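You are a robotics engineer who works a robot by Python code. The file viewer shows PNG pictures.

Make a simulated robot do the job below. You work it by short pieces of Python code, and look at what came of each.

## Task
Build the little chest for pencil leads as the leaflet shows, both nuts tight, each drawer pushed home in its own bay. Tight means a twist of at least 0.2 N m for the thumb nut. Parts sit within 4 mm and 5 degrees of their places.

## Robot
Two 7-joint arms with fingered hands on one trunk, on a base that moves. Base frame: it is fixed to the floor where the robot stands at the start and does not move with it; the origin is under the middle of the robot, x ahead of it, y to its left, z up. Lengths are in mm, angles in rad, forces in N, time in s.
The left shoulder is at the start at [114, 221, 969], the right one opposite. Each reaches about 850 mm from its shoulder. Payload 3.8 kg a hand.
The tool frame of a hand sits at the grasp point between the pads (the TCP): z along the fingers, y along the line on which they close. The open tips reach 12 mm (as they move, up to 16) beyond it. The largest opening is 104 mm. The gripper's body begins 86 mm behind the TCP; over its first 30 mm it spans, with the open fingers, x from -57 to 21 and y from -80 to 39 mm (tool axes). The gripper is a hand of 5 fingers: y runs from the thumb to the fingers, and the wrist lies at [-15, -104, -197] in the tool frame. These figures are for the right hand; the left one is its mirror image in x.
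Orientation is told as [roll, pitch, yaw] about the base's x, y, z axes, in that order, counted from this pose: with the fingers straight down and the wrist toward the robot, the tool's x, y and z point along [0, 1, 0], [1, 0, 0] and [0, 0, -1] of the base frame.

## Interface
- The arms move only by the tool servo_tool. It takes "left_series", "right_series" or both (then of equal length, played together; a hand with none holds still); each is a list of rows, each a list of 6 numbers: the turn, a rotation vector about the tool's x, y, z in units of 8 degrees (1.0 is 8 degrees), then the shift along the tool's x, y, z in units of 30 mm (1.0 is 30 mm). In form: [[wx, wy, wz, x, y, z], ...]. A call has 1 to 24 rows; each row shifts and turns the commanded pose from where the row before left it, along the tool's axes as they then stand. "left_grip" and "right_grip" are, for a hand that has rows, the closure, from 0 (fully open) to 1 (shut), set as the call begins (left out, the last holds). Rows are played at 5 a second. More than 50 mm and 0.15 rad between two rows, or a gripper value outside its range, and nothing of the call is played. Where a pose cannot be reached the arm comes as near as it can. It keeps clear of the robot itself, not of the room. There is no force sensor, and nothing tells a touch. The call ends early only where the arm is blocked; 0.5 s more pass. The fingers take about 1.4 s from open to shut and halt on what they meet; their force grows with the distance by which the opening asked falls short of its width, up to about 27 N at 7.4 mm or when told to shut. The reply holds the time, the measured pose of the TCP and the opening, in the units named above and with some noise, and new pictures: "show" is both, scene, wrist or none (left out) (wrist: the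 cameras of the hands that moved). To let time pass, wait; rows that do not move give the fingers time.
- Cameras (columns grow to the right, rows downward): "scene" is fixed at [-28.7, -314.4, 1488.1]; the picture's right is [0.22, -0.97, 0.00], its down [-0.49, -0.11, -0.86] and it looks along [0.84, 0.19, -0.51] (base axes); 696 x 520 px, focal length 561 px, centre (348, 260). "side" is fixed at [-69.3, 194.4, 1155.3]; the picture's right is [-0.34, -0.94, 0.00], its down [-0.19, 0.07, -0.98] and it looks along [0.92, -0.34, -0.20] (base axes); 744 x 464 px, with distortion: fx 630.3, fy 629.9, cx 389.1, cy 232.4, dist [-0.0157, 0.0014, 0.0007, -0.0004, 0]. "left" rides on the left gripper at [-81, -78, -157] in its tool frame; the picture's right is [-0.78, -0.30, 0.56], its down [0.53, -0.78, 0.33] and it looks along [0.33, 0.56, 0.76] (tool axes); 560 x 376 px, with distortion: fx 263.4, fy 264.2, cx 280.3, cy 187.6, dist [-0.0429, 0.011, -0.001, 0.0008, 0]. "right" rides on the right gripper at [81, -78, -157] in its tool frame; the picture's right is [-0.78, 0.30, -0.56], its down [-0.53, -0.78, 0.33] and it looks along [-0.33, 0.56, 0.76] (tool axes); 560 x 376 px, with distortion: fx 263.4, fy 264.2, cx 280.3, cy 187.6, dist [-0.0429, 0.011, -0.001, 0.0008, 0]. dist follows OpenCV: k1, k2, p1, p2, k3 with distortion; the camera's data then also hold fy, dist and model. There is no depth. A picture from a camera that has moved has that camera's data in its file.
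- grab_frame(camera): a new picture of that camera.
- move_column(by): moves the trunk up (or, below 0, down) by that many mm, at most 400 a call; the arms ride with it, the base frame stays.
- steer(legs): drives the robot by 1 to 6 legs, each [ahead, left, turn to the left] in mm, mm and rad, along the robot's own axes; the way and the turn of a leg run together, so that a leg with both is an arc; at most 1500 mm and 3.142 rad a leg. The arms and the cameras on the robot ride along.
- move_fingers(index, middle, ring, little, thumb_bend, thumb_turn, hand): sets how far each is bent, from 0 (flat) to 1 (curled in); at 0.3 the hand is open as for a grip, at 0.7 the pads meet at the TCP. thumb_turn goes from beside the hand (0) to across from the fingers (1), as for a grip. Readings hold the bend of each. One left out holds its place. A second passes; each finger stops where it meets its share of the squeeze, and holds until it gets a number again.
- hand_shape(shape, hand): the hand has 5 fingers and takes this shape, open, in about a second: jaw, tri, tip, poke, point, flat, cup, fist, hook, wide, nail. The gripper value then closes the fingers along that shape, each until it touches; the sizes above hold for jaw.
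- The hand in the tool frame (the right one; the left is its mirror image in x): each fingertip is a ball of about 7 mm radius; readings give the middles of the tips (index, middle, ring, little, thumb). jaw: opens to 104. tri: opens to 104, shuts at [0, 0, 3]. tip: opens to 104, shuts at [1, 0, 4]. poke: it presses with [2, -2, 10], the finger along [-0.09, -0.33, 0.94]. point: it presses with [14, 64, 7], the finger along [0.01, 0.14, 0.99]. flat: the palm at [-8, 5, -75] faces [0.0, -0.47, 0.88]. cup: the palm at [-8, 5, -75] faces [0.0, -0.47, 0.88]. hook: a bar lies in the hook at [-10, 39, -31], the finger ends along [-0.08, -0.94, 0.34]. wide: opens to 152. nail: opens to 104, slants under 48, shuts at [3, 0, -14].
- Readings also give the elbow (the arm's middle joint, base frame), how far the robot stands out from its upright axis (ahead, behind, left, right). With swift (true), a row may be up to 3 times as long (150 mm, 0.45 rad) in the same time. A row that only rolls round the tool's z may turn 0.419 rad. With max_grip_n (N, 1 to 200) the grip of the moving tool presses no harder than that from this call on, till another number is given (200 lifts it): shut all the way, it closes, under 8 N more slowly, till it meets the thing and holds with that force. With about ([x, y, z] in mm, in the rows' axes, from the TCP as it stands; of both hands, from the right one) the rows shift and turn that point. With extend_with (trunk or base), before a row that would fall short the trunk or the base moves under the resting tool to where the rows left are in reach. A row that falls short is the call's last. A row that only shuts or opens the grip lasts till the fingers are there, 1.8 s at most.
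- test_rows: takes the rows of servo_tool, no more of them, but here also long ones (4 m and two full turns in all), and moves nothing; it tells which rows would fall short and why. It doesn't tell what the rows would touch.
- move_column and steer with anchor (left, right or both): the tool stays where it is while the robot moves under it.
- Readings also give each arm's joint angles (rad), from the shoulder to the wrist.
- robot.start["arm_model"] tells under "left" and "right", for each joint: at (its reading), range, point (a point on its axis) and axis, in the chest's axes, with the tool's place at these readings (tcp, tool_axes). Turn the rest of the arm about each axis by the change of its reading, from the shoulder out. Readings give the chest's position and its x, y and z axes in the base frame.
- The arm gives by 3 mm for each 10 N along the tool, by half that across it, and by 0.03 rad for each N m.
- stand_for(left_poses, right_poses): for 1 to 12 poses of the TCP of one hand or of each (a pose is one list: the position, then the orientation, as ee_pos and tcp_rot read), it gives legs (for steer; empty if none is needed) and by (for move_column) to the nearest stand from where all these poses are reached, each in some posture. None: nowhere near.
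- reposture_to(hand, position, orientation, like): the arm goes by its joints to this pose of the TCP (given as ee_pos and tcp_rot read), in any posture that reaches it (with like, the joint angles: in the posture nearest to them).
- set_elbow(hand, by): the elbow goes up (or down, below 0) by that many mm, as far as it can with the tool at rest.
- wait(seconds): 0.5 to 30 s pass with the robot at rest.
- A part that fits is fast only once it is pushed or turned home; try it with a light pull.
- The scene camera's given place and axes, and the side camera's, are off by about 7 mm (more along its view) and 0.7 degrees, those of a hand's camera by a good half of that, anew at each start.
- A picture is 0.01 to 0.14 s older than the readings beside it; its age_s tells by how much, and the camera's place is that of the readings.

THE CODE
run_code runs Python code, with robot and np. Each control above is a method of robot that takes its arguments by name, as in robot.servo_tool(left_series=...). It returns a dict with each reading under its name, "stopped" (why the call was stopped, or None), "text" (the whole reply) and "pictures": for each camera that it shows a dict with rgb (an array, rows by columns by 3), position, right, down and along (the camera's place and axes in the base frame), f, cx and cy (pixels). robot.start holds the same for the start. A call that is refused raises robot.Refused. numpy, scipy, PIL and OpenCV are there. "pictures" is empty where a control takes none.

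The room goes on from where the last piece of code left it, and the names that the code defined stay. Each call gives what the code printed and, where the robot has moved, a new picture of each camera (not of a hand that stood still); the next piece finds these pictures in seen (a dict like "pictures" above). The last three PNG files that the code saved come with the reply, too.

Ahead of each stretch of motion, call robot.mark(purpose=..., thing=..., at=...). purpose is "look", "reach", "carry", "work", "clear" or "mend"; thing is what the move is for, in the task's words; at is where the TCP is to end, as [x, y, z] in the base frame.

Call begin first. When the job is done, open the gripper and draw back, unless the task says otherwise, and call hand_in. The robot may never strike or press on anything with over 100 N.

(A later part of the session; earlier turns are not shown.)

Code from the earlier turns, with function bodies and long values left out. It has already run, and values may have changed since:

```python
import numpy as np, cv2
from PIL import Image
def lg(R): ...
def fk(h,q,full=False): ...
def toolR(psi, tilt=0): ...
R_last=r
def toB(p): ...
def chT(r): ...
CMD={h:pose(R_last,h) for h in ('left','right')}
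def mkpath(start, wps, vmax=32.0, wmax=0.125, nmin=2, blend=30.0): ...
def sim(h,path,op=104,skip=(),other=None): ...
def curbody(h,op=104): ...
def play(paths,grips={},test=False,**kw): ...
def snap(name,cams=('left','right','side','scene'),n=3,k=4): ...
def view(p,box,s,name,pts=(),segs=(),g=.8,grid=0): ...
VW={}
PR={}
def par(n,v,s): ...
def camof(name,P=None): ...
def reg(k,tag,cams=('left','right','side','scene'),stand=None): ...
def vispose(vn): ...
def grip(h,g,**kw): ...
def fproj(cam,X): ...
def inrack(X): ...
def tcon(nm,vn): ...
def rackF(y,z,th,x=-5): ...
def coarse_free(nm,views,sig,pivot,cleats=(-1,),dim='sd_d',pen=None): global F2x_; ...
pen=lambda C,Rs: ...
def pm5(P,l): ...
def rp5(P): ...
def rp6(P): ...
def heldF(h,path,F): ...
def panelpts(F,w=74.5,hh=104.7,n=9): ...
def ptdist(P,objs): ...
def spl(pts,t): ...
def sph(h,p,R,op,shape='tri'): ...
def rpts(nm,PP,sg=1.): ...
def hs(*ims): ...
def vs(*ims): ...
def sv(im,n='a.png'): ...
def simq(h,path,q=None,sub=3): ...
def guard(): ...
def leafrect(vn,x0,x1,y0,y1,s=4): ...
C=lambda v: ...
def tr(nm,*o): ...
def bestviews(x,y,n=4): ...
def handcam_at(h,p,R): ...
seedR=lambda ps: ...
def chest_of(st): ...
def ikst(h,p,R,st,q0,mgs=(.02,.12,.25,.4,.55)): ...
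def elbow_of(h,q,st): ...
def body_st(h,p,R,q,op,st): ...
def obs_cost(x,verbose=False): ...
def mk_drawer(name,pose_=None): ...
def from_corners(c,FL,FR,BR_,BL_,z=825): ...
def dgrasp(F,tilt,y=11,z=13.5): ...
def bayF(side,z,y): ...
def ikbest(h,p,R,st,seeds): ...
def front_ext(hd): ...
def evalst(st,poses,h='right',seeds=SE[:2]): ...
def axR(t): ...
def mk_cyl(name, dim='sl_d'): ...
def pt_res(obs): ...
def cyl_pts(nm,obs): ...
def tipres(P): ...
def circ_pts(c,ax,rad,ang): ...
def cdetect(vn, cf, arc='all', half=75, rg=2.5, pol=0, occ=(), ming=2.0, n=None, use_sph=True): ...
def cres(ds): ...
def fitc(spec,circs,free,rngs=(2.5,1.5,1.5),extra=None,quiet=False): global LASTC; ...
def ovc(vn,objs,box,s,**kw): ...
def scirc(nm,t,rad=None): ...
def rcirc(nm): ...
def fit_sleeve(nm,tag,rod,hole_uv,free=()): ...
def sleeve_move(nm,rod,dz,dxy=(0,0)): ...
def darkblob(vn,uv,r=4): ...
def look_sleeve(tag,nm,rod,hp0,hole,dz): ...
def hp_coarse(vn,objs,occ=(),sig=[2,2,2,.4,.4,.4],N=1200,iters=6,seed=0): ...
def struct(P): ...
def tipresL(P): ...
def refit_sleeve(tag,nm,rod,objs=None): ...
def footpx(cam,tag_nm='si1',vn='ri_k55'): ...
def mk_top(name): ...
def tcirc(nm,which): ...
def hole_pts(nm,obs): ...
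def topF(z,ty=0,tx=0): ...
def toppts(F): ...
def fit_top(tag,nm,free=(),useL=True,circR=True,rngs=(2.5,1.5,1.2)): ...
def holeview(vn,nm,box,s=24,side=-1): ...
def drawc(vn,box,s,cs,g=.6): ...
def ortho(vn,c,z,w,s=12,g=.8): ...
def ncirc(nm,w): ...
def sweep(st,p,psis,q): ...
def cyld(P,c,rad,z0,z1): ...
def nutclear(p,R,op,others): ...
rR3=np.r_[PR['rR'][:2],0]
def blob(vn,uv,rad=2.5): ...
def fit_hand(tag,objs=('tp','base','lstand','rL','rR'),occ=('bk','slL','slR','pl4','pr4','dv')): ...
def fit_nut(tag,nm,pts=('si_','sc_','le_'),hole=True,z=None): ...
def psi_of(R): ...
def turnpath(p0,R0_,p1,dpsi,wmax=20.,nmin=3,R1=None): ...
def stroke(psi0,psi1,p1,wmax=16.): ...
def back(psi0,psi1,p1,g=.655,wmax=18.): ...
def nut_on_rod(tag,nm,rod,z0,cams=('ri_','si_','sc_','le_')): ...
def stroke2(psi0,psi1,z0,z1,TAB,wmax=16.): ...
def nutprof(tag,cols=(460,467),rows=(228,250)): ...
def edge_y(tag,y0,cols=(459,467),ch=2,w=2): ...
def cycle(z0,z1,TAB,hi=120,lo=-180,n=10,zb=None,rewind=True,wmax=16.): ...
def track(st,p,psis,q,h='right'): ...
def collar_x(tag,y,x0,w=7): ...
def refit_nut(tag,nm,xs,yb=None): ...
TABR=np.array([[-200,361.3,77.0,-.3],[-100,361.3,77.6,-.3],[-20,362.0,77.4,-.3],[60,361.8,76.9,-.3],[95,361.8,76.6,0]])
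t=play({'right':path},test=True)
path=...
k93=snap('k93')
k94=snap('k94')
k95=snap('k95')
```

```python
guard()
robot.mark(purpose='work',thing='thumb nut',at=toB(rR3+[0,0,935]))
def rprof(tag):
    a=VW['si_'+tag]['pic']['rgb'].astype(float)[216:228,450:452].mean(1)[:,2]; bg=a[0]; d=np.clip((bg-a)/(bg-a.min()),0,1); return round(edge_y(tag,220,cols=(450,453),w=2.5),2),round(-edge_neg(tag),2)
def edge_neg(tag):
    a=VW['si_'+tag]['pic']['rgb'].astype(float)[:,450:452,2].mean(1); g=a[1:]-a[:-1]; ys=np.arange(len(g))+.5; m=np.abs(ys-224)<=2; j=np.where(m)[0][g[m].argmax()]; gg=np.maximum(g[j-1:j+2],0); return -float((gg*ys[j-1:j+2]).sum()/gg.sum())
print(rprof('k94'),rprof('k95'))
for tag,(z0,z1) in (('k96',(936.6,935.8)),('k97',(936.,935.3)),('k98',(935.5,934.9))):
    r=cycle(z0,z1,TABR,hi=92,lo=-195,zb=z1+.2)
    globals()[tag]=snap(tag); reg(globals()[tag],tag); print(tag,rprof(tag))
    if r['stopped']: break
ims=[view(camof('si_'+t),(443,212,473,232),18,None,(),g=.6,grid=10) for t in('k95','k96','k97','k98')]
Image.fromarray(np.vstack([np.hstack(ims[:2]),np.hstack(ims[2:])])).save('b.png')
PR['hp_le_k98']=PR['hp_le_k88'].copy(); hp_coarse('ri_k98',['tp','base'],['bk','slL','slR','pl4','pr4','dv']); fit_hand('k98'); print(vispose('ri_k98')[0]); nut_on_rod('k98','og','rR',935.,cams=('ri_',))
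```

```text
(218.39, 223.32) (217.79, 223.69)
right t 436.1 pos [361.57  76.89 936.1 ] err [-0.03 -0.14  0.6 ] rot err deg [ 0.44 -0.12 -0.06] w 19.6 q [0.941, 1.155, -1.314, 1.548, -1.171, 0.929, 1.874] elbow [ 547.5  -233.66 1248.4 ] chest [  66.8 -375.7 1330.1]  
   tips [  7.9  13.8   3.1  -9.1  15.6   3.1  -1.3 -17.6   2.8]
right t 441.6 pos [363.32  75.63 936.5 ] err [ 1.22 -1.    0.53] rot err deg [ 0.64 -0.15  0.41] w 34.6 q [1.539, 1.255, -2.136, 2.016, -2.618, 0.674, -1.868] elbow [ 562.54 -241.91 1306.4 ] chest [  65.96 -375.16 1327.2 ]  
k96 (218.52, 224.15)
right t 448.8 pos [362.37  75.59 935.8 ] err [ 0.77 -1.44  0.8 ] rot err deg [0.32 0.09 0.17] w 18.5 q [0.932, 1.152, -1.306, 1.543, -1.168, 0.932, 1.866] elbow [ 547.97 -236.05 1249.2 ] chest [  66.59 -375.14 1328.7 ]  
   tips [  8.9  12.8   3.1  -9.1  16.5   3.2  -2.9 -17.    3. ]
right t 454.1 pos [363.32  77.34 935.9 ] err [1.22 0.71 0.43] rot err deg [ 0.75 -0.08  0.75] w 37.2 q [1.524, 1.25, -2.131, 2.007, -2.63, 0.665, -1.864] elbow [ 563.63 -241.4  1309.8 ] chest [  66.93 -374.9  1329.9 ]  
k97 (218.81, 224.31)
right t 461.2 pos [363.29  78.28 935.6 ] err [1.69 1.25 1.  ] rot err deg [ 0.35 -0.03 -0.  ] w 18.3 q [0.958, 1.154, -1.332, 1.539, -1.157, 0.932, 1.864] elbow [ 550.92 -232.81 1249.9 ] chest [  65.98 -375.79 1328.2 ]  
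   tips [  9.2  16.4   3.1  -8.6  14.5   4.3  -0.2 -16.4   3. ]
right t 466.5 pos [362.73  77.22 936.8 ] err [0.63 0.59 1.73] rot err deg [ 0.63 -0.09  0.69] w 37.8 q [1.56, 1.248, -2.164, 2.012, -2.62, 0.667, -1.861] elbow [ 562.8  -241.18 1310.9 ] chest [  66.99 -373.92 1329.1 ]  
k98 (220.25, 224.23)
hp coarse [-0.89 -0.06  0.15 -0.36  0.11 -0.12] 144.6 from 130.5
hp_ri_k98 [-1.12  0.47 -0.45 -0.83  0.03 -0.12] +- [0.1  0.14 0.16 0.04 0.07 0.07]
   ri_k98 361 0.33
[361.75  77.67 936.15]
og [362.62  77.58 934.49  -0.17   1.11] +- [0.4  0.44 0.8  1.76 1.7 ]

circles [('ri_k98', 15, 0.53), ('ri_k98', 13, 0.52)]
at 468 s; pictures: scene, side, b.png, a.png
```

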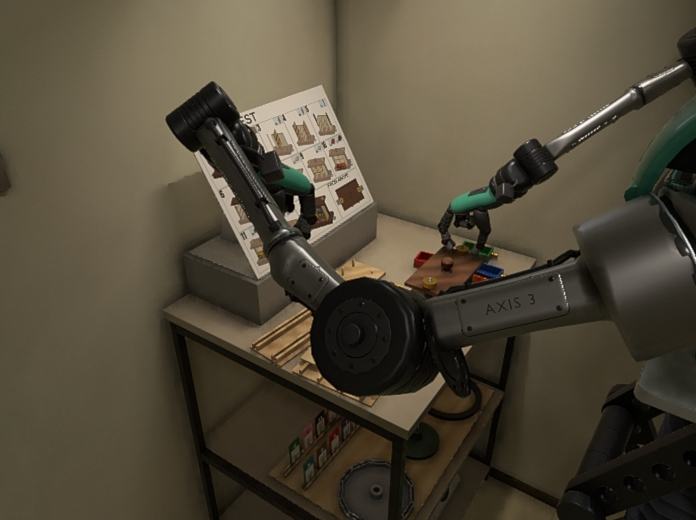

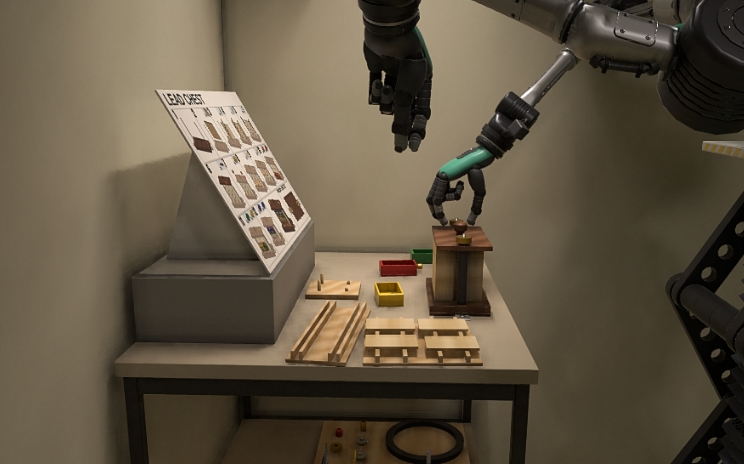

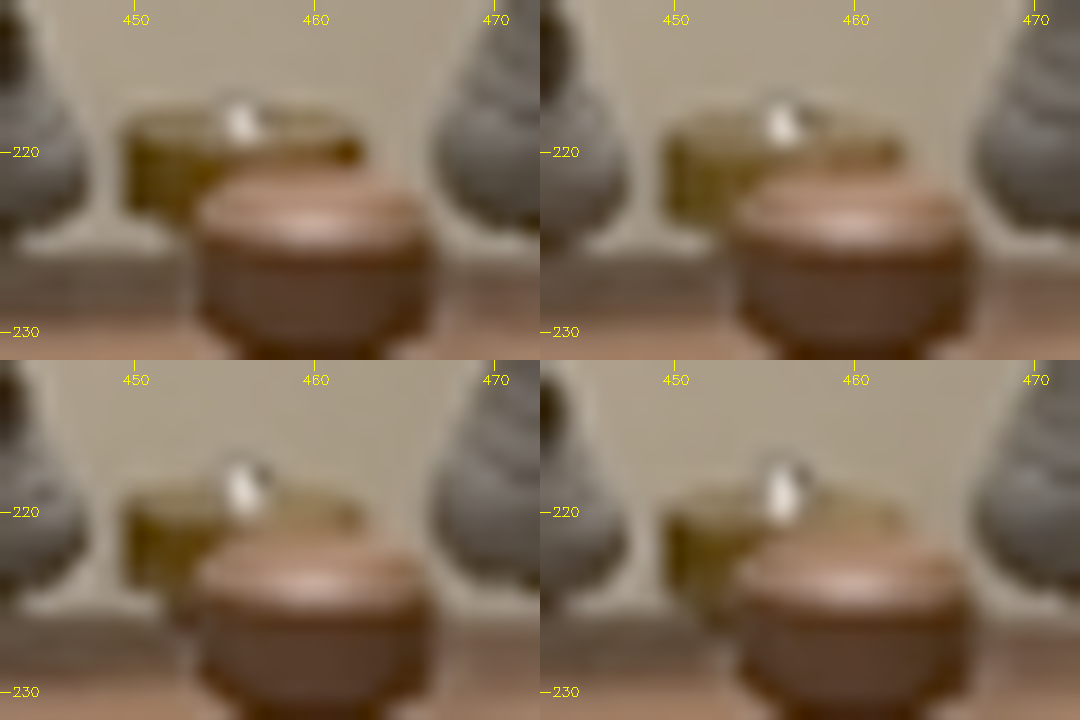

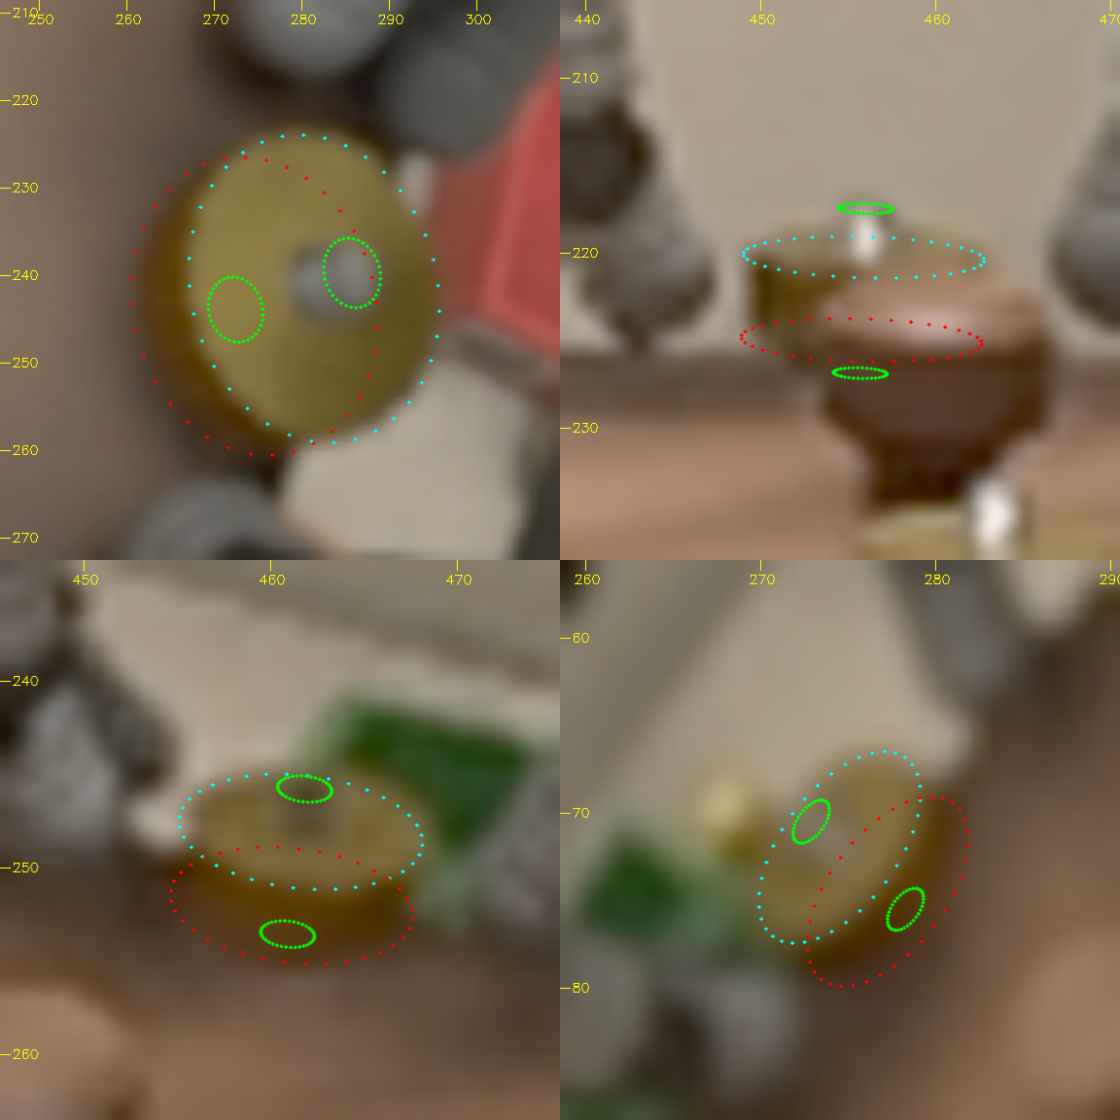

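```python
guard()
def lagrep(tag):
    k=snap(tag); reg(k,tag); globals()[tag]=k; PR['hp_le_'+tag]=PR['hp_le_k88'].copy()
    hp_coarse('ri_'+tag,['tp','base'],['bk','slL','slR','pl4','pr4','dv']); fit_hand(tag); pv,Rv=vispose('ri_'+tag)
    print('vis',pv,'d',pv-CMD['right'][0],'rot vis',np.degrees(lg(Rv@CMD['right'][1].T)),'enc',np.degrees(lg(k['pose']['right'][1]@CMD['right'][1].T)),'tips',k['tips']['right'][[0,1,4]].ravel())
for t in('k92','k94','k95','k98','k72','k73','k74','k75','k76','k77','k78','k80','k81'):
    k=globals()[t]; pv,Rv=vispose('ri_'+t); print(t,round(psi_of(k['cmd']['right'][1])),np.degrees(lg(Rv@k['cmd']['right'][1].T))[2].round(2),end='; ')
print()
robot.mark(purpose='work',thing='thumb nut',at=toB(rR3+[0,0,935]))
r=play({'right':[CMD['right']]*3+stroke2(92,-70,934.9,934.5,TABR,11)},{'right':1.0},max_grip_n=200); print(np.array(r['right_fingertips'])[[0,1,4]].ravel())
lagrep('k99')
ims=[view(camof('ri_'+t),(250,205,310,275),9,None,(),g=.6,grid=10) for t in('k92','k99')]; Image.fromarray(np.hstack(ims)).save('a.png')
ims=[view(camof('si_'+t),(438,208,473,232),16,None,(),g=.6,grid=10) for t in('k92','k99')]; Image.fromarray(np.hstack(ims)).save('b.png')
```

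```text
k92 -70 -0.28; k94 92 0.05; k95 92 0.09; k98 92 0.28; k72 60 -0.05; k73 -20 -0.05; k74 -100 -0.24; k75 -180 -0.11; k76 120 -0.09; k77 -100 -0.44; k78 120 -0.05; k80 120 0.01; k81 120 0.27; 
right t 473.5 pos [363.64  79.91 934.4 ] err [1.78 2.39 0.2 ] rot err deg [ 0.56 -0.34  0.6 ] w 17.2 q [1.265, 0.625, -1.653, 1.171, -1.609, 1.859, 0.182] elbow [ 445.76 -108.89 1246.5 ] chest [  66.72 -373.49 1329.7 ]  
[  7.7  12.5   3.1  -8.7  16.    3.5  -2.7 -15.9   2.7]
hp coarse [-1.02 -2.21 -0.7  -0.5   0.18 -0.3 ] 79.3 from 52.5
hp_ri_k99 [-0.83 -2.41 -1.47 -0.4   0.32 -0.25] +- [0.14 0.15 0.27 0.07 0.08 0.08]
   ri_k99 209 0.93
vis [362.75  77.09 933.86] d [ 0.89 -0.44 -0.34] rot vis [ 0.25 -0.11  0.58] enc [ 0.65 -0.43  0.83] tips [  7.7  13.9   3.   -9.2  14.9   3.8  -1.4 -15.8   1.9]
at 475 s; pictures: scene, right, side, a.png, b.png
```

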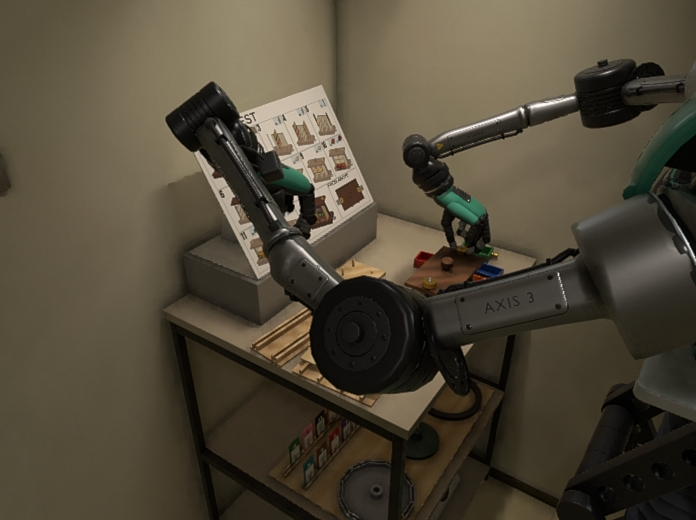

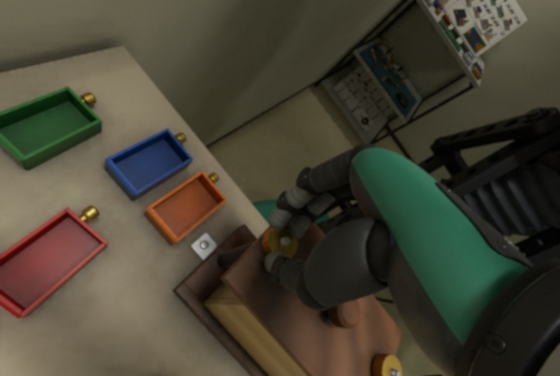

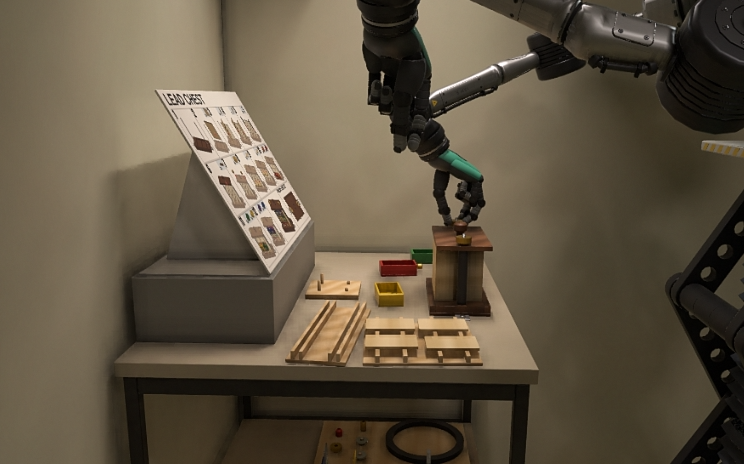

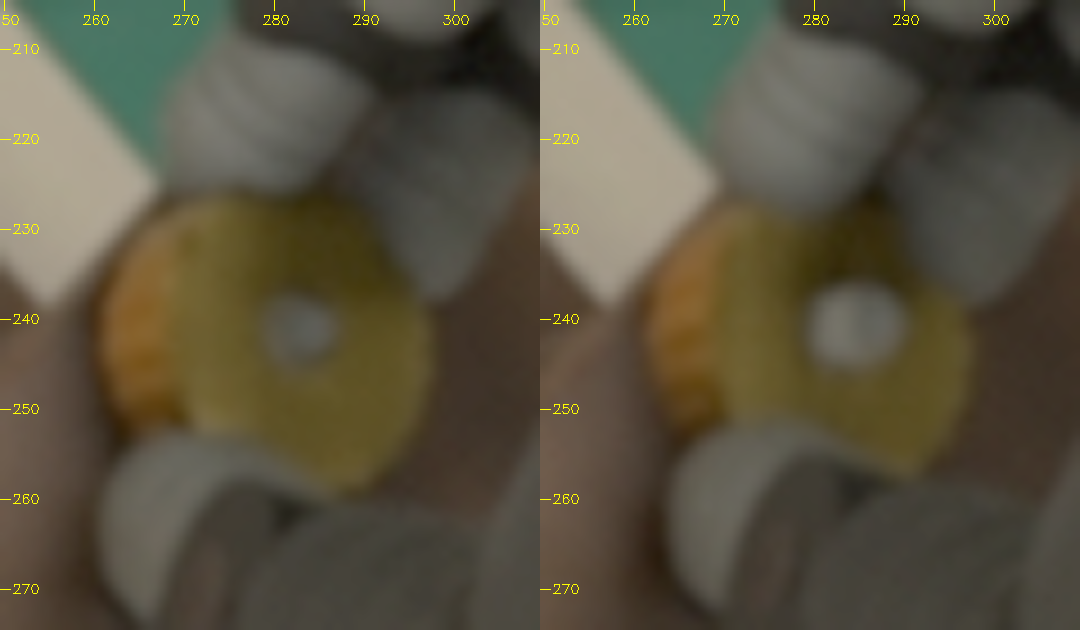

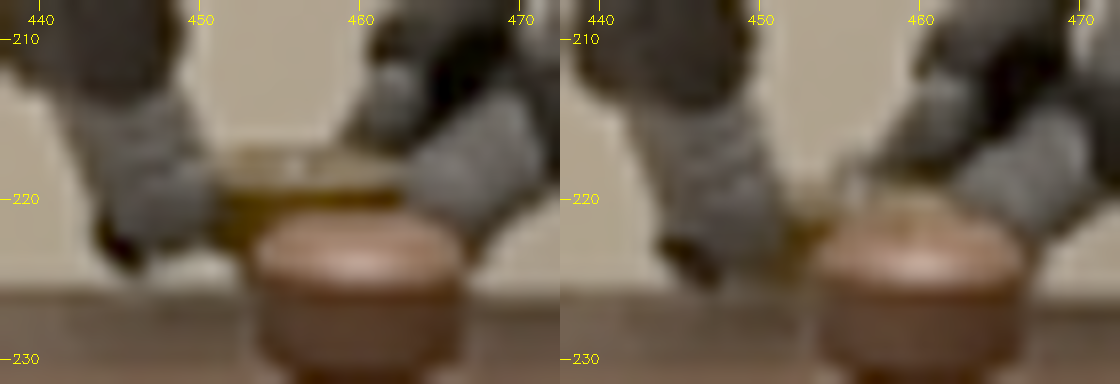

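```python
guard()
robot.mark(purpose='clear',thing='thumb nut',at=toB(CMD['right'][0]+[0,0,40]))
grip('right',.6)
lagrep('k100')
print(PR['dr_d'],[ (n,PR[n]) for n in('red','orange','yellow','green','blue','purple')])
print([(n,PR[n]) for n in PR if n in('bk','dv','pl4','pr4','base','shb')],[n for n in PR if n.endswith('_d')])
```

```text
grip 41.7 [  8.3  28.1   4.1  -8.7  27.3   3.    0.5 -28.8   2.6] 
hp coarse [-2.54 -1.89 -1.66 -0.4   0.1  -0.21] 81.6 from 58.3
hp_ri_k100 [-2.42 -2.14 -2.56 -0.32  0.26 -0.22] +- [0.15 0.15 0.27 0.07 0.09 0.08]
   ri_k100 211 0.83
vis [360.59  75.18 934.34] d [-1.27 -2.34  0.14] rot vis [0.28 0.12 0.44] enc [ 0.6  -0.14  0.66] tips [  8.3  28.1   4.1  -8.7  27.3   3.    0.5 -28.8   2.6]
[44.44 70.59 21.03  2.59] [('red', array([470.51, 152.22, 800.26,  -0.  ,  -0.  ,   6.2 ])), ('orange', array([431.23,  29.92, 800.72,  -0.  ,   0.  ,  -1.04])), ('yellow', array([323.66, 208.01, 799.97,   0.01,  -0.  ,  97.67])), ('green', array([571.67,  83.55, 800.44,  -0.  ,   0.  ,   4.45])), ('blue', array([491.32,  30.18, 801.05,  -0.  ,   0.  ,  -0.86])), ('purple', array([587.34, 425.82, 800.98,   0.  ,  -0.  ,   1.21]))]
[('base', array([291.98,  81.25, 818.76,  -0.69])), ('bk', array([292.93, 118.99, 808.33,  -0.01,   0.01,  -0.72])), ('dv', array([290.57,  79.9 , 808.52,  -0.73,  -0.04, -90.75])), ('pl4', array([241.52,  78.91, 808.39,  -0.55,   0.85,  89.57])), ('pr4', array([343.3 ,  78.02, 808.35,   0.04,  -0.18, -90.89]))] ['base_d', 'bk_d', 'sd_d', 'dr_d', 'sl_d', 'rod_d', 'tp_d', 'nut_d']
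at 478 s; pictures: scene, right, side
```

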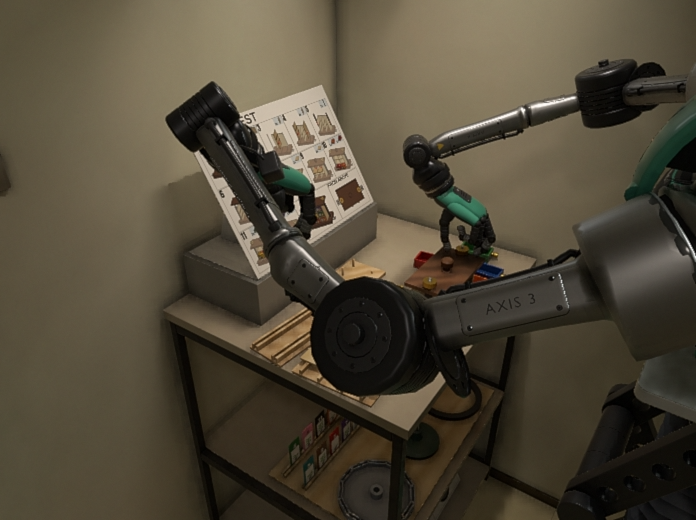

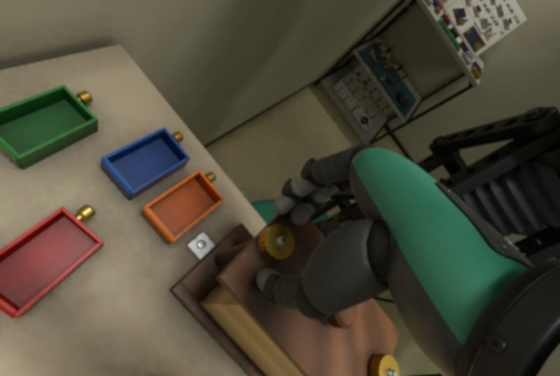

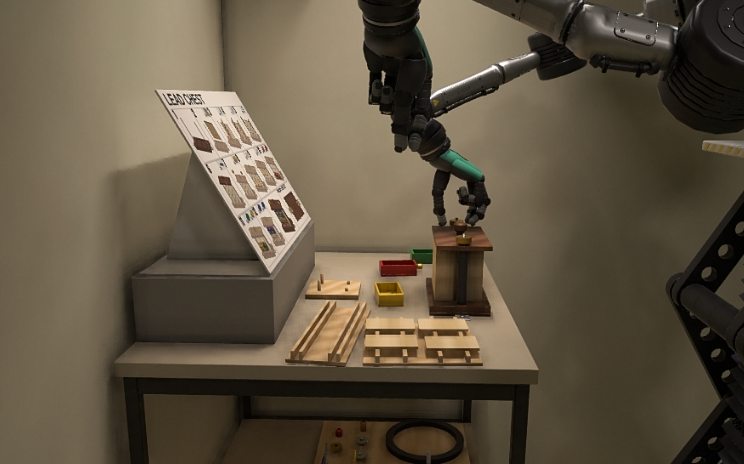

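```python
guard()
def unwrap(vn,c,rad=12.8,dz=(-1.5,-7.5),half=75):
    cam=camof(vn); d=cam['position']-c; az=np.degrees(np.arctan2(d[1],d[0])); an=np.arange(az-half,az+half,.5); zs=np.linspace(*dz,13)
    X=np.stack([np.c_[c[0]+rad*np.cos(np.radians(an)),c[1]+rad*np.sin(np.radians(an)),np.full(len(an),c[2]+z)] for z in zs]); uv=fproj(cam,X.reshape(-1,3)).reshape(len(zs),-1,2).astype(np.float32)
    return an,cv2.remap(cam['rgb'].astype(np.float32),uv,None,cv2.INTER_CUBIC)
def nutc(tag,rod,z):
    nm='_n'; par(nm,np.r_[PR[rod][:2],z,0,0],[2,2,.3,.05,.05])
    fitc({},[('ri_'+tag,ncirc(nm,'T'),dict(ming=1.5,use_sph=False,arc='far',half=30)),('ri_'+tag,ncirc(nm,'T'),dict(ming=1.5,use_sph=False,arc='near',half=50)),('ri_'+tag,ncirc(nm,'B'),dict(ming=1.5,use_sph=False,arc='near',half=50))],[nm],rngs=(3,2,1.5),quiet=True); return PR[nm][:3].copy()
import matplotlib; matplotlib.use('Agg'); import matplotlib.pyplot as plt
from scipy.ndimage import gaussian_filter1d as gf1
def knurl(tags,rod,z,fn):
    fig,ax=plt.subplots(len(tags),1,figsize=(11,1.7*len(tags)),sharex=True)
    for t,a in zip(tags,np.atleast_1d(ax)):
        c=nutc(t,rod,z); an,im=unwrap('ri_'+t,c,half=62); y=np.log(im[...,:2].mean((0,2))+5); y=y-gf1(y,14); an=an%360 if an.mean()%360>70 and an.mean()%360<290 else an
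        w=np.hanning(len(y)); out=[]
        for N in (16,18,20,22,24):
            f=(y*w*np.exp(-1j*N*np.radians(an))).sum()/w.sum(); out.append((N,round(abs(f)*100,2),round(float(-np.degrees(np.angle(f))/N%(360/N)),1)))
        print(t,c.round(1),out); a.plot(an,y); a.set_ylabel(t); a.grid(); a.set_ylim(-.1,.1)
    fig.savefig(fn,dpi=90); plt.close(fig)
knurl(['k80','k81','k83','k84','k85'],'rL',934.8,'a.png'); knurl(['k98','k99','k100'],'rR',934.7,'b.png')
Image.fromarray(np.hstack([ortho(v,PR['rL'][:2],934.7,18,12) for v in('ri_k90','ri_k98')])).save('c.png')
```

```text
Traceback (most recent call last):
  File "code209", line 9, in <module>
    import matplotlib; matplotlib.use('Agg'); import matplotlib.pyplot as plt
    ^^^^^^^^^^^^^^^^^
ModuleNotFoundError: No module named 'matplotlib'
at 478 s; pictures: none, as the robot has not moved
```

```python
guard()
from scipy.ndimage import gaussian_filter1d as gf1
def knurl(tags,rod,z,fn,Ns=(16,18,20,22,24),a0=None):
    rows=[]
    for t in tags:
        c=nutc(t,rod,z); an,im=unwrap('ri_'+t,c,half=62); y=np.log(im[...,:2].mean((0,2))+5); y=y-gf1(y,14)
        w=np.hanning(len(y)); out=[]
        for N in Ns:
            f=(y*w*np.exp(-1j*N*np.radians(an))).sum()/w.sum(); out.append((N,round(abs(f)*100,2),round(float(-np.degrees(np.angle(f))/N%(360/N)),1)))
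        print(t,c.round(1),out); row=np.full((110,1080,3),255,np.uint8); xs=((an%360)*3).astype(int)
        for x_,v_,col in zip(xs,y,im.mean(0)): cv2.circle(row,(int(x_),int(70-v_*400)),1,(0,0,0),-1); row[:25,x_:x_+2]=np.clip(col*1.6,0,255)
        for g_ in range(0,360,18): row[25:,g_*3]=(200,200,255)
        cv2.putText(row,t,(5,100),0,.6,(255,0,0),1); rows.append(row)
    Image.fromarray(np.vstack(rows)).save(fn)
knurl(['k80','k81','k83','k84','k85'],'rL',934.8,'a.png'); knurl(['k98','k99','k100'],'rR',934.7,'b.png')
Image.fromarray(np.hstack([ortho(v,PR['rL'][:2],934.7,18,12) for v in('ri_k90','ri_k98')])).save('c.png')
```

```text
k80 [221.6  79.9 934.8] [(16, np.float64(3.05), 11.1), (18, np.float64(4.57), 18.2), (20, np.float64(5.53), 5.3), (22, np.float64(5.56), 11.0), (24, np.float64(4.68), 0.9)]
k81 [221.4  79.3 934.7] [(16, np.float64(1.95), 5.1), (18, np.float64(3.41), 12.3), (20, np.float64(4.48), 17.7), (22, np.float64(4.87), 5.8), (24, np.float64(4.26), 11.1)]
k83 [221.4  79.2 934.8] [(16, np.float64(1.24), 0.3), (18, np.float64(1.17), 2.6), (20, np.float64(1.24), 4.2), (22, np.float64(1.38), 5.1), (24, np.float64(1.35), 6.0)]
k84 [221.7  78.9 934.8] [(16, np.float64(1.13), 8.0), (18, np.float64(1.34), 3.4), (20, np.float64(1.39), 16.1), (22, np.float64(1.8), 10.8), (24, np.float64(1.67), 7.1)]
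k85 [221.7  78.9 934.8] [(16, np.float64(1.07), 10.5), (18, np.float64(1.37), 4.5), (20, np.float64(1.53), 17.2), (22, np.float64(1.79), 11.7), (24, np.float64(1.65), 7.7)]
k98 [362.6  77.6 934.6] [(16, np.float64(0.39), 3.9), (18, np.float64(0.67), 10.4), (20, np.float64(0.66), 14.3), (22, np.float64(0.49), 0.7), (24, np.float64(0.48), 4.6)]
k99 [362.2  77.2 934.7] [(16, np.float64(0.97), 21.5), (18, np.float64(0.65), 14.3), (20, np.float64(2.22), 2.4), (22, np.float64(2.98), 8.4), (24, np.float64(2.62), 13.4)]
k100 [361.7  77.6 934.7] [(16, np.float64(0.34), 10.7), (18, np.float64(1.11), 15.9), (20, np.float64(1.63), 1.9), (22, np.float64(1.87), 6.9), (24, np.float64(1.63), 11.5)]
at 478 s; pictures: a.png, b.png, c.png
```

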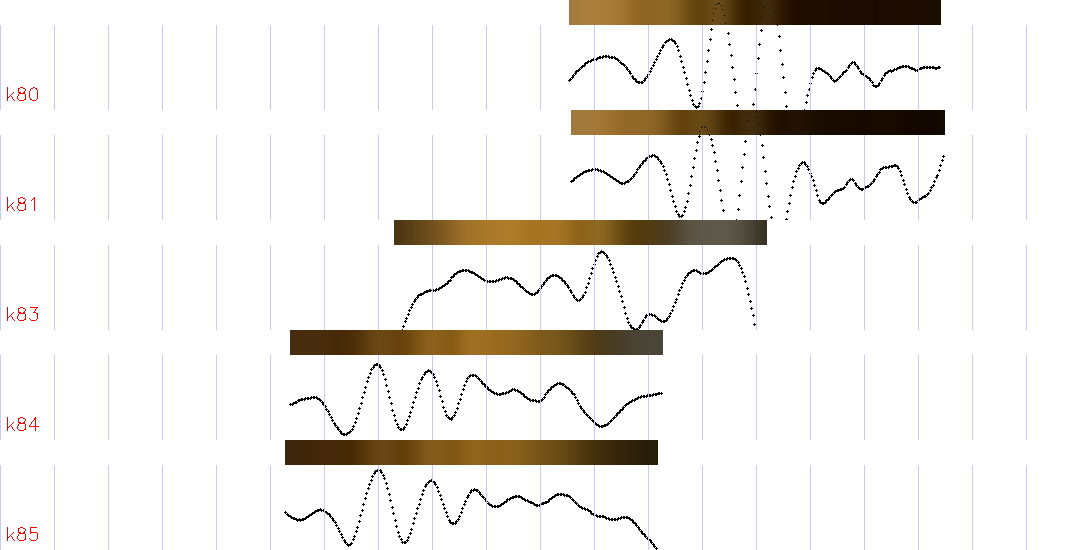

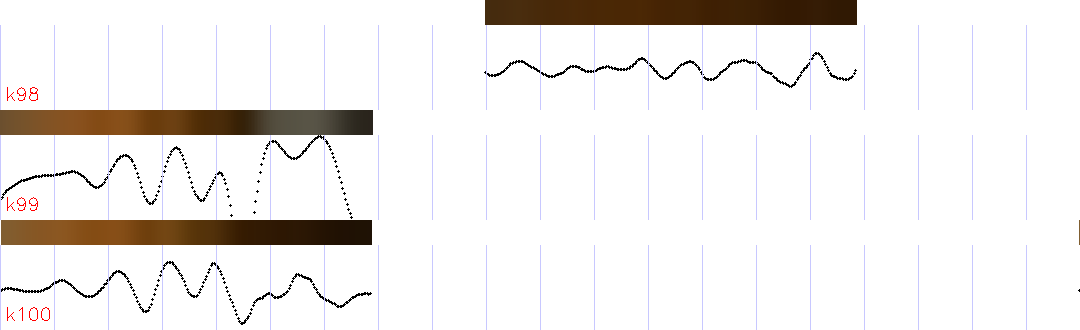

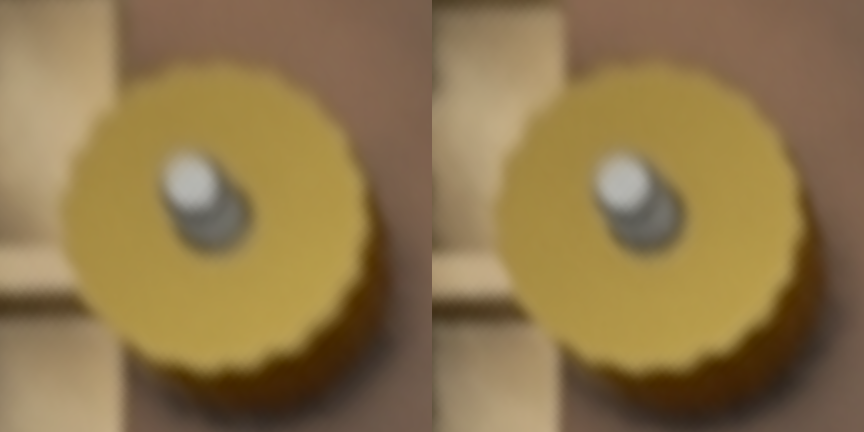

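```python
guard()
PR['hp_ri_k82']=PR['hp_ri_k81']+np.r_[vispose('ri_k81')[0]*0,0,0,0]; PR['hp_ri_k82'][:3]=vispose('ri_k81')[0]-[0,0,.4]-VW['ri_k82']['hp'][0]; PR['hp_ri_k82'][3:]=np.degrees(lg(vispose('ri_k81')[1]@VW['ri_k82']['hp'][1].T))
fit_hand('k82')
knurl(['k78','k80','k81','k82'],'rL',935.,'a.png',Ns=(22,))
TABR2=TABR.copy(); TABR2[:,1]+=1.6; TABR2[:,2]+=1.5
robot.mark(purpose='work',thing='thumb nut',at=toB(rR3+[0,0,934.5]))
p,R=CMD['right']; CMD_=(p+[1.6,1.5,0],R); sv_=CMD['right']; CMD['right']=CMD_; path=[CMD_]*4+stroke2(-70,-102.7,934.5,934.5,TABR2,8); CMD['right']=sv_
r=play({'right':path},{'right':1.0},max_grip_n=200); print(np.array(r['right_fingertips'])[[0,1,4]].ravel()); lagrep('k101')
r=play({'right':stroke2(-102.7,-127.2,934.5,934.5,TABR2,8)}); print(np.array(r['right_fingertips'])[[0,1,4]].ravel()); lagrep('k102')
knurl(['k99','k100','k101','k102'],'rR',934.7,'b.png',Ns=(22,))
ims=[view(camof('ri_'+t),(250,205,310,275),9,None,(),g=.6,grid=10) for t in('k101','k102')]; Image.fromarray(np.hstack(ims)).save('c.png')
```

```text
hp_ri_k82 [-0.26  2.6  -2.15 -0.39 -0.12 -0.1 ] +- [0.16 0.12 0.26 0.06 0.08 0.05]
   ri_k82 198 0.8
k78 [221.7  80.7 935.1] [(22, np.float64(5.17), 10.7)]
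k80 [221.5  79.8 935. ] [(22, np.float64(5.57), 11.0)]
k81 [221.4  79.2 934.9] [(22, np.float64(4.89), 5.8)]
k82 [221.3  78.3 934.8] [(22, np.float64(5.41), 15.2)]
right t 480.6 pos [367.07  77.88 935.4 ] err [ 3.87 -1.2   1.2 ] rot err deg [ 0.17 -0.56  0.87] w 13.5 q [1.204, 0.654, -1.529, 1.03, -1.408, 1.812, 0.55] elbow [ 454.4  -119.43 1241.3 ] chest [  66.94 -374.36 1328.7 ]  
[  8.6  10.7   4.1 -12.2  15.4   3.5   0.8 -15.    1.7]
hp coarse [-0.41 -1.7   0.7   0.08 -0.15 -0.3 ] 89.1 from 68.6
hp_ri_k101 [-0.37 -1.74  0.92  0.08 -0.18 -0.27] +- [0.19 0.11 0.32 0.07 0.08 0.08]
   ri_k101 184 0.55
vis [366.68  76.1  936.35] d [ 3.48 -2.99  2.15] rot vis [ 0.25 -0.73  0.53] enc [ 0.17 -0.55  0.8 ] tips [  8.6  10.7   4.1  -7.6  15.5   3.6   0.2 -15.6   2.1]
right t 483.6 pos [368.37  78.69 934.9 ] err [ 5.17 -0.25  0.7 ] rot err deg [ 0.42 -0.39  0.79] w 12.2 q [1.147, 0.75, -1.44, 1.066, -1.278, 1.681, 0.873] elbow [ 475.93 -136.47 1235.4 ] chest [  67.13 -374.29 1328.7 ]  
[ 11.4   8.1   3.  -16.4  12.4   3.   -4.3 -15.3   2.4]
hp coarse [-1.98 -0.51  2.11 -0.   -0.07 -0.1 ] 42.6 from 25.9
hp_ri_k102 [-2.18 -0.52  2.27  0.07 -0.23 -0.24] +- [0.23 0.14 0.35 0.08 0.09 0.12]
   ri_k102 139 0.5
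vis [364.83  75.42 936.9 ] d [ 1.63 -3.52  2.7 ] rot vis [ 0.47 -0.51  0.55] enc [ 0.41 -0.28  0.79] tips [ 10.7  11.3   3.9  -6.3  16.6   3.4  -1.8 -16.6   3. ]
k99 [362.2  77.2 934.7] [(22, np.float64(2.98), 8.4)]
k100 [361.7  77.6 934.7] [(22, np.float64(1.87), 6.9)]
k101 [361.8  76.9 934.8] [(22, np.float64(0.54), 3.9)]
k102 [361.9  77.3 934.8] [(22, np.float64(0.46), 10.0)]
at 485 s; pictures: scene, right, side, a.png, b.png, c.png
```

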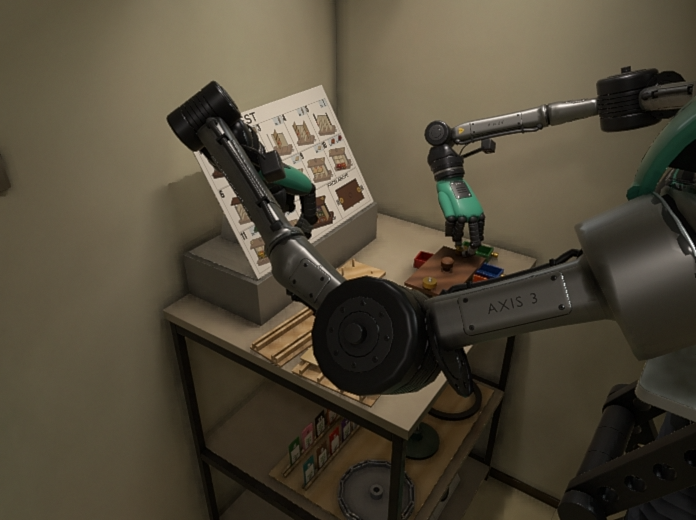

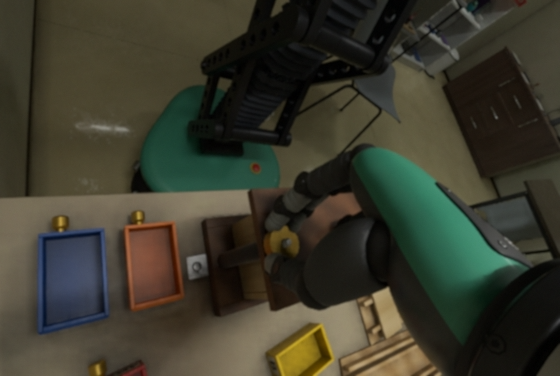

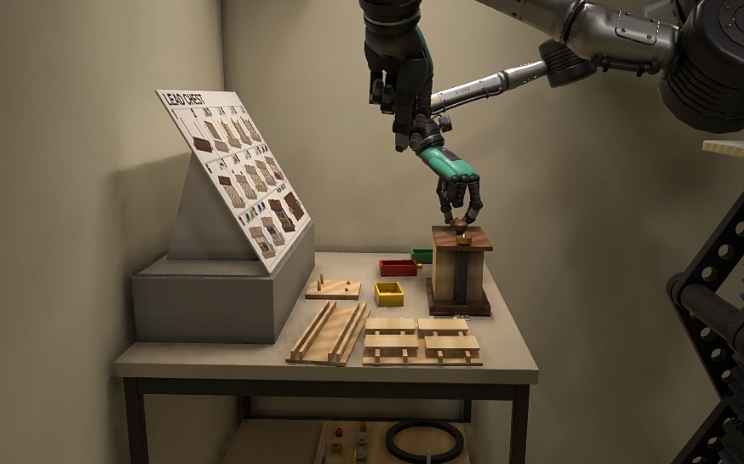

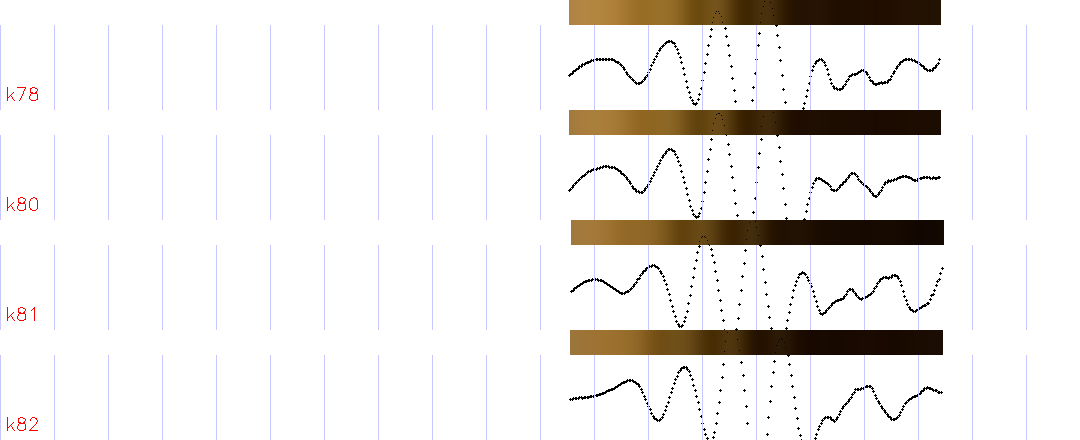

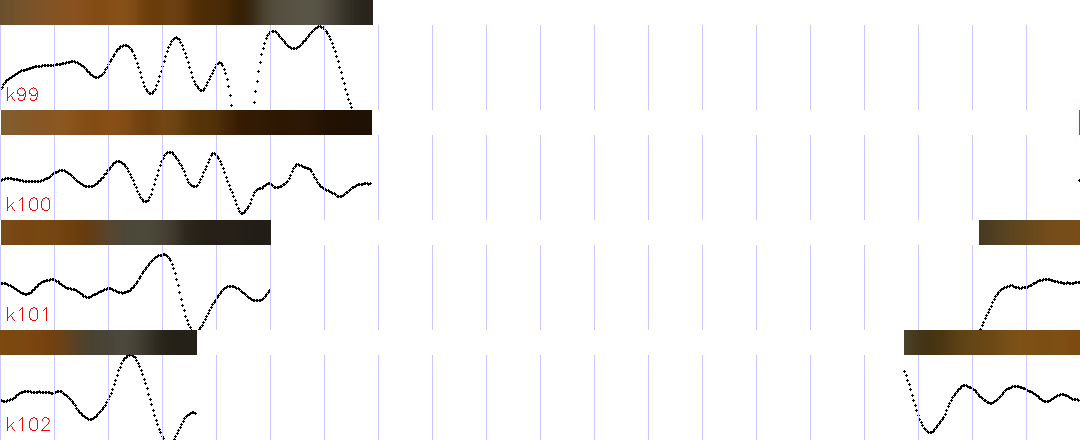

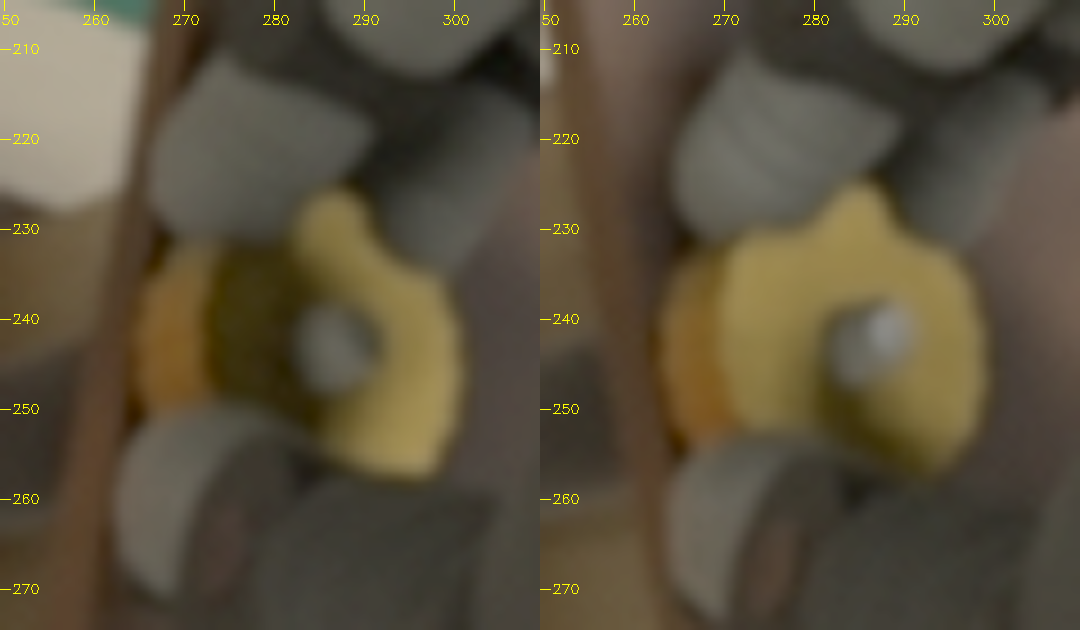

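```python
guard()
robot.mark(purpose='clear',thing='thumb nut',at=toB(rR3+[0,0,960]))
p,R=CMD['right']
path=[CMD['right']]*3+mkpath(CMD['right'],[(p+[-1,-1,14],toolR(-112)),(np.array([361.9,77.5,957.]),toolR(-70))],blend=8)
r=play({'right':path},{'right':.55}); lagrep('k103')
def nutc(tag,rod,z):
    nm='_n'; par(nm,np.r_[PR[rod][:2],z,0,0],[2,2,.3,.05,.05])
    fitc({},[('ri_'+tag,ncirc(nm,'T'),dict(ming=1.5,use_sph=False,arc='far',half=60)),('ri_'+tag,ncirc(nm,'T'),dict(ming=1.5,use_sph=False,arc='near',half=50)),('ri_'+tag,ncirc(nm,'B'),dict(ming=1.5,use_sph=False,arc='near',half=50))],[nm],rngs=(3,2,1.5),quiet=True); return PR[nm][:3].copy()
knurl(['k100','k103'],'rR',934.7,'b.png',Ns=(22,))
Image.fromarray(np.hstack([ortho('ri_'+t,nutc(t,'rR',934.7)[:2],934.7,22,12,g=.6) for t in('k100','k103')])).save('c.png')
```

```text
right t 489.1 pos [362.02  76.53 957.6 ] err [ 0.12 -0.97  0.6 ] rot err deg [ 0.53 -0.11  0.54] w 46.6 q [1.326, 0.653, -1.695, 1.227, -1.55, 1.868, 0.204] elbow [ 450.74 -109.06 1266.1 ] chest [  66.32 -375.56 1330.9 ]  
hp coarse [-1.18 -2.12 -0.39 -0.03  0.24 -0.07] 88.2 from 67.2
hp_ri_k103 [-1.68 -1.6  -1.39 -0.33  0.18 -0.19] +- [0.29 0.2  0.3  0.08 0.12 0.09]
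   ri_k103 186 0.83
vis [360.34  74.96 956.21] d [-1.56 -2.54 -0.79] rot vis [0.28 0.05 0.17] enc [ 0.61 -0.12  0.35] tips [  9.1  29.5   4.3  -9.2  30.3   4.1  -0.5 -30.4   3. ]
k100 [361.8  77.5 934.6] [(22, np.float64(1.87), 7.4)]
k103 [361.5  77.6 934.7] [(22, np.float64(1.51), 14.0)]
at 491 s; pictures: scene, right, side, b.png, c.png
```

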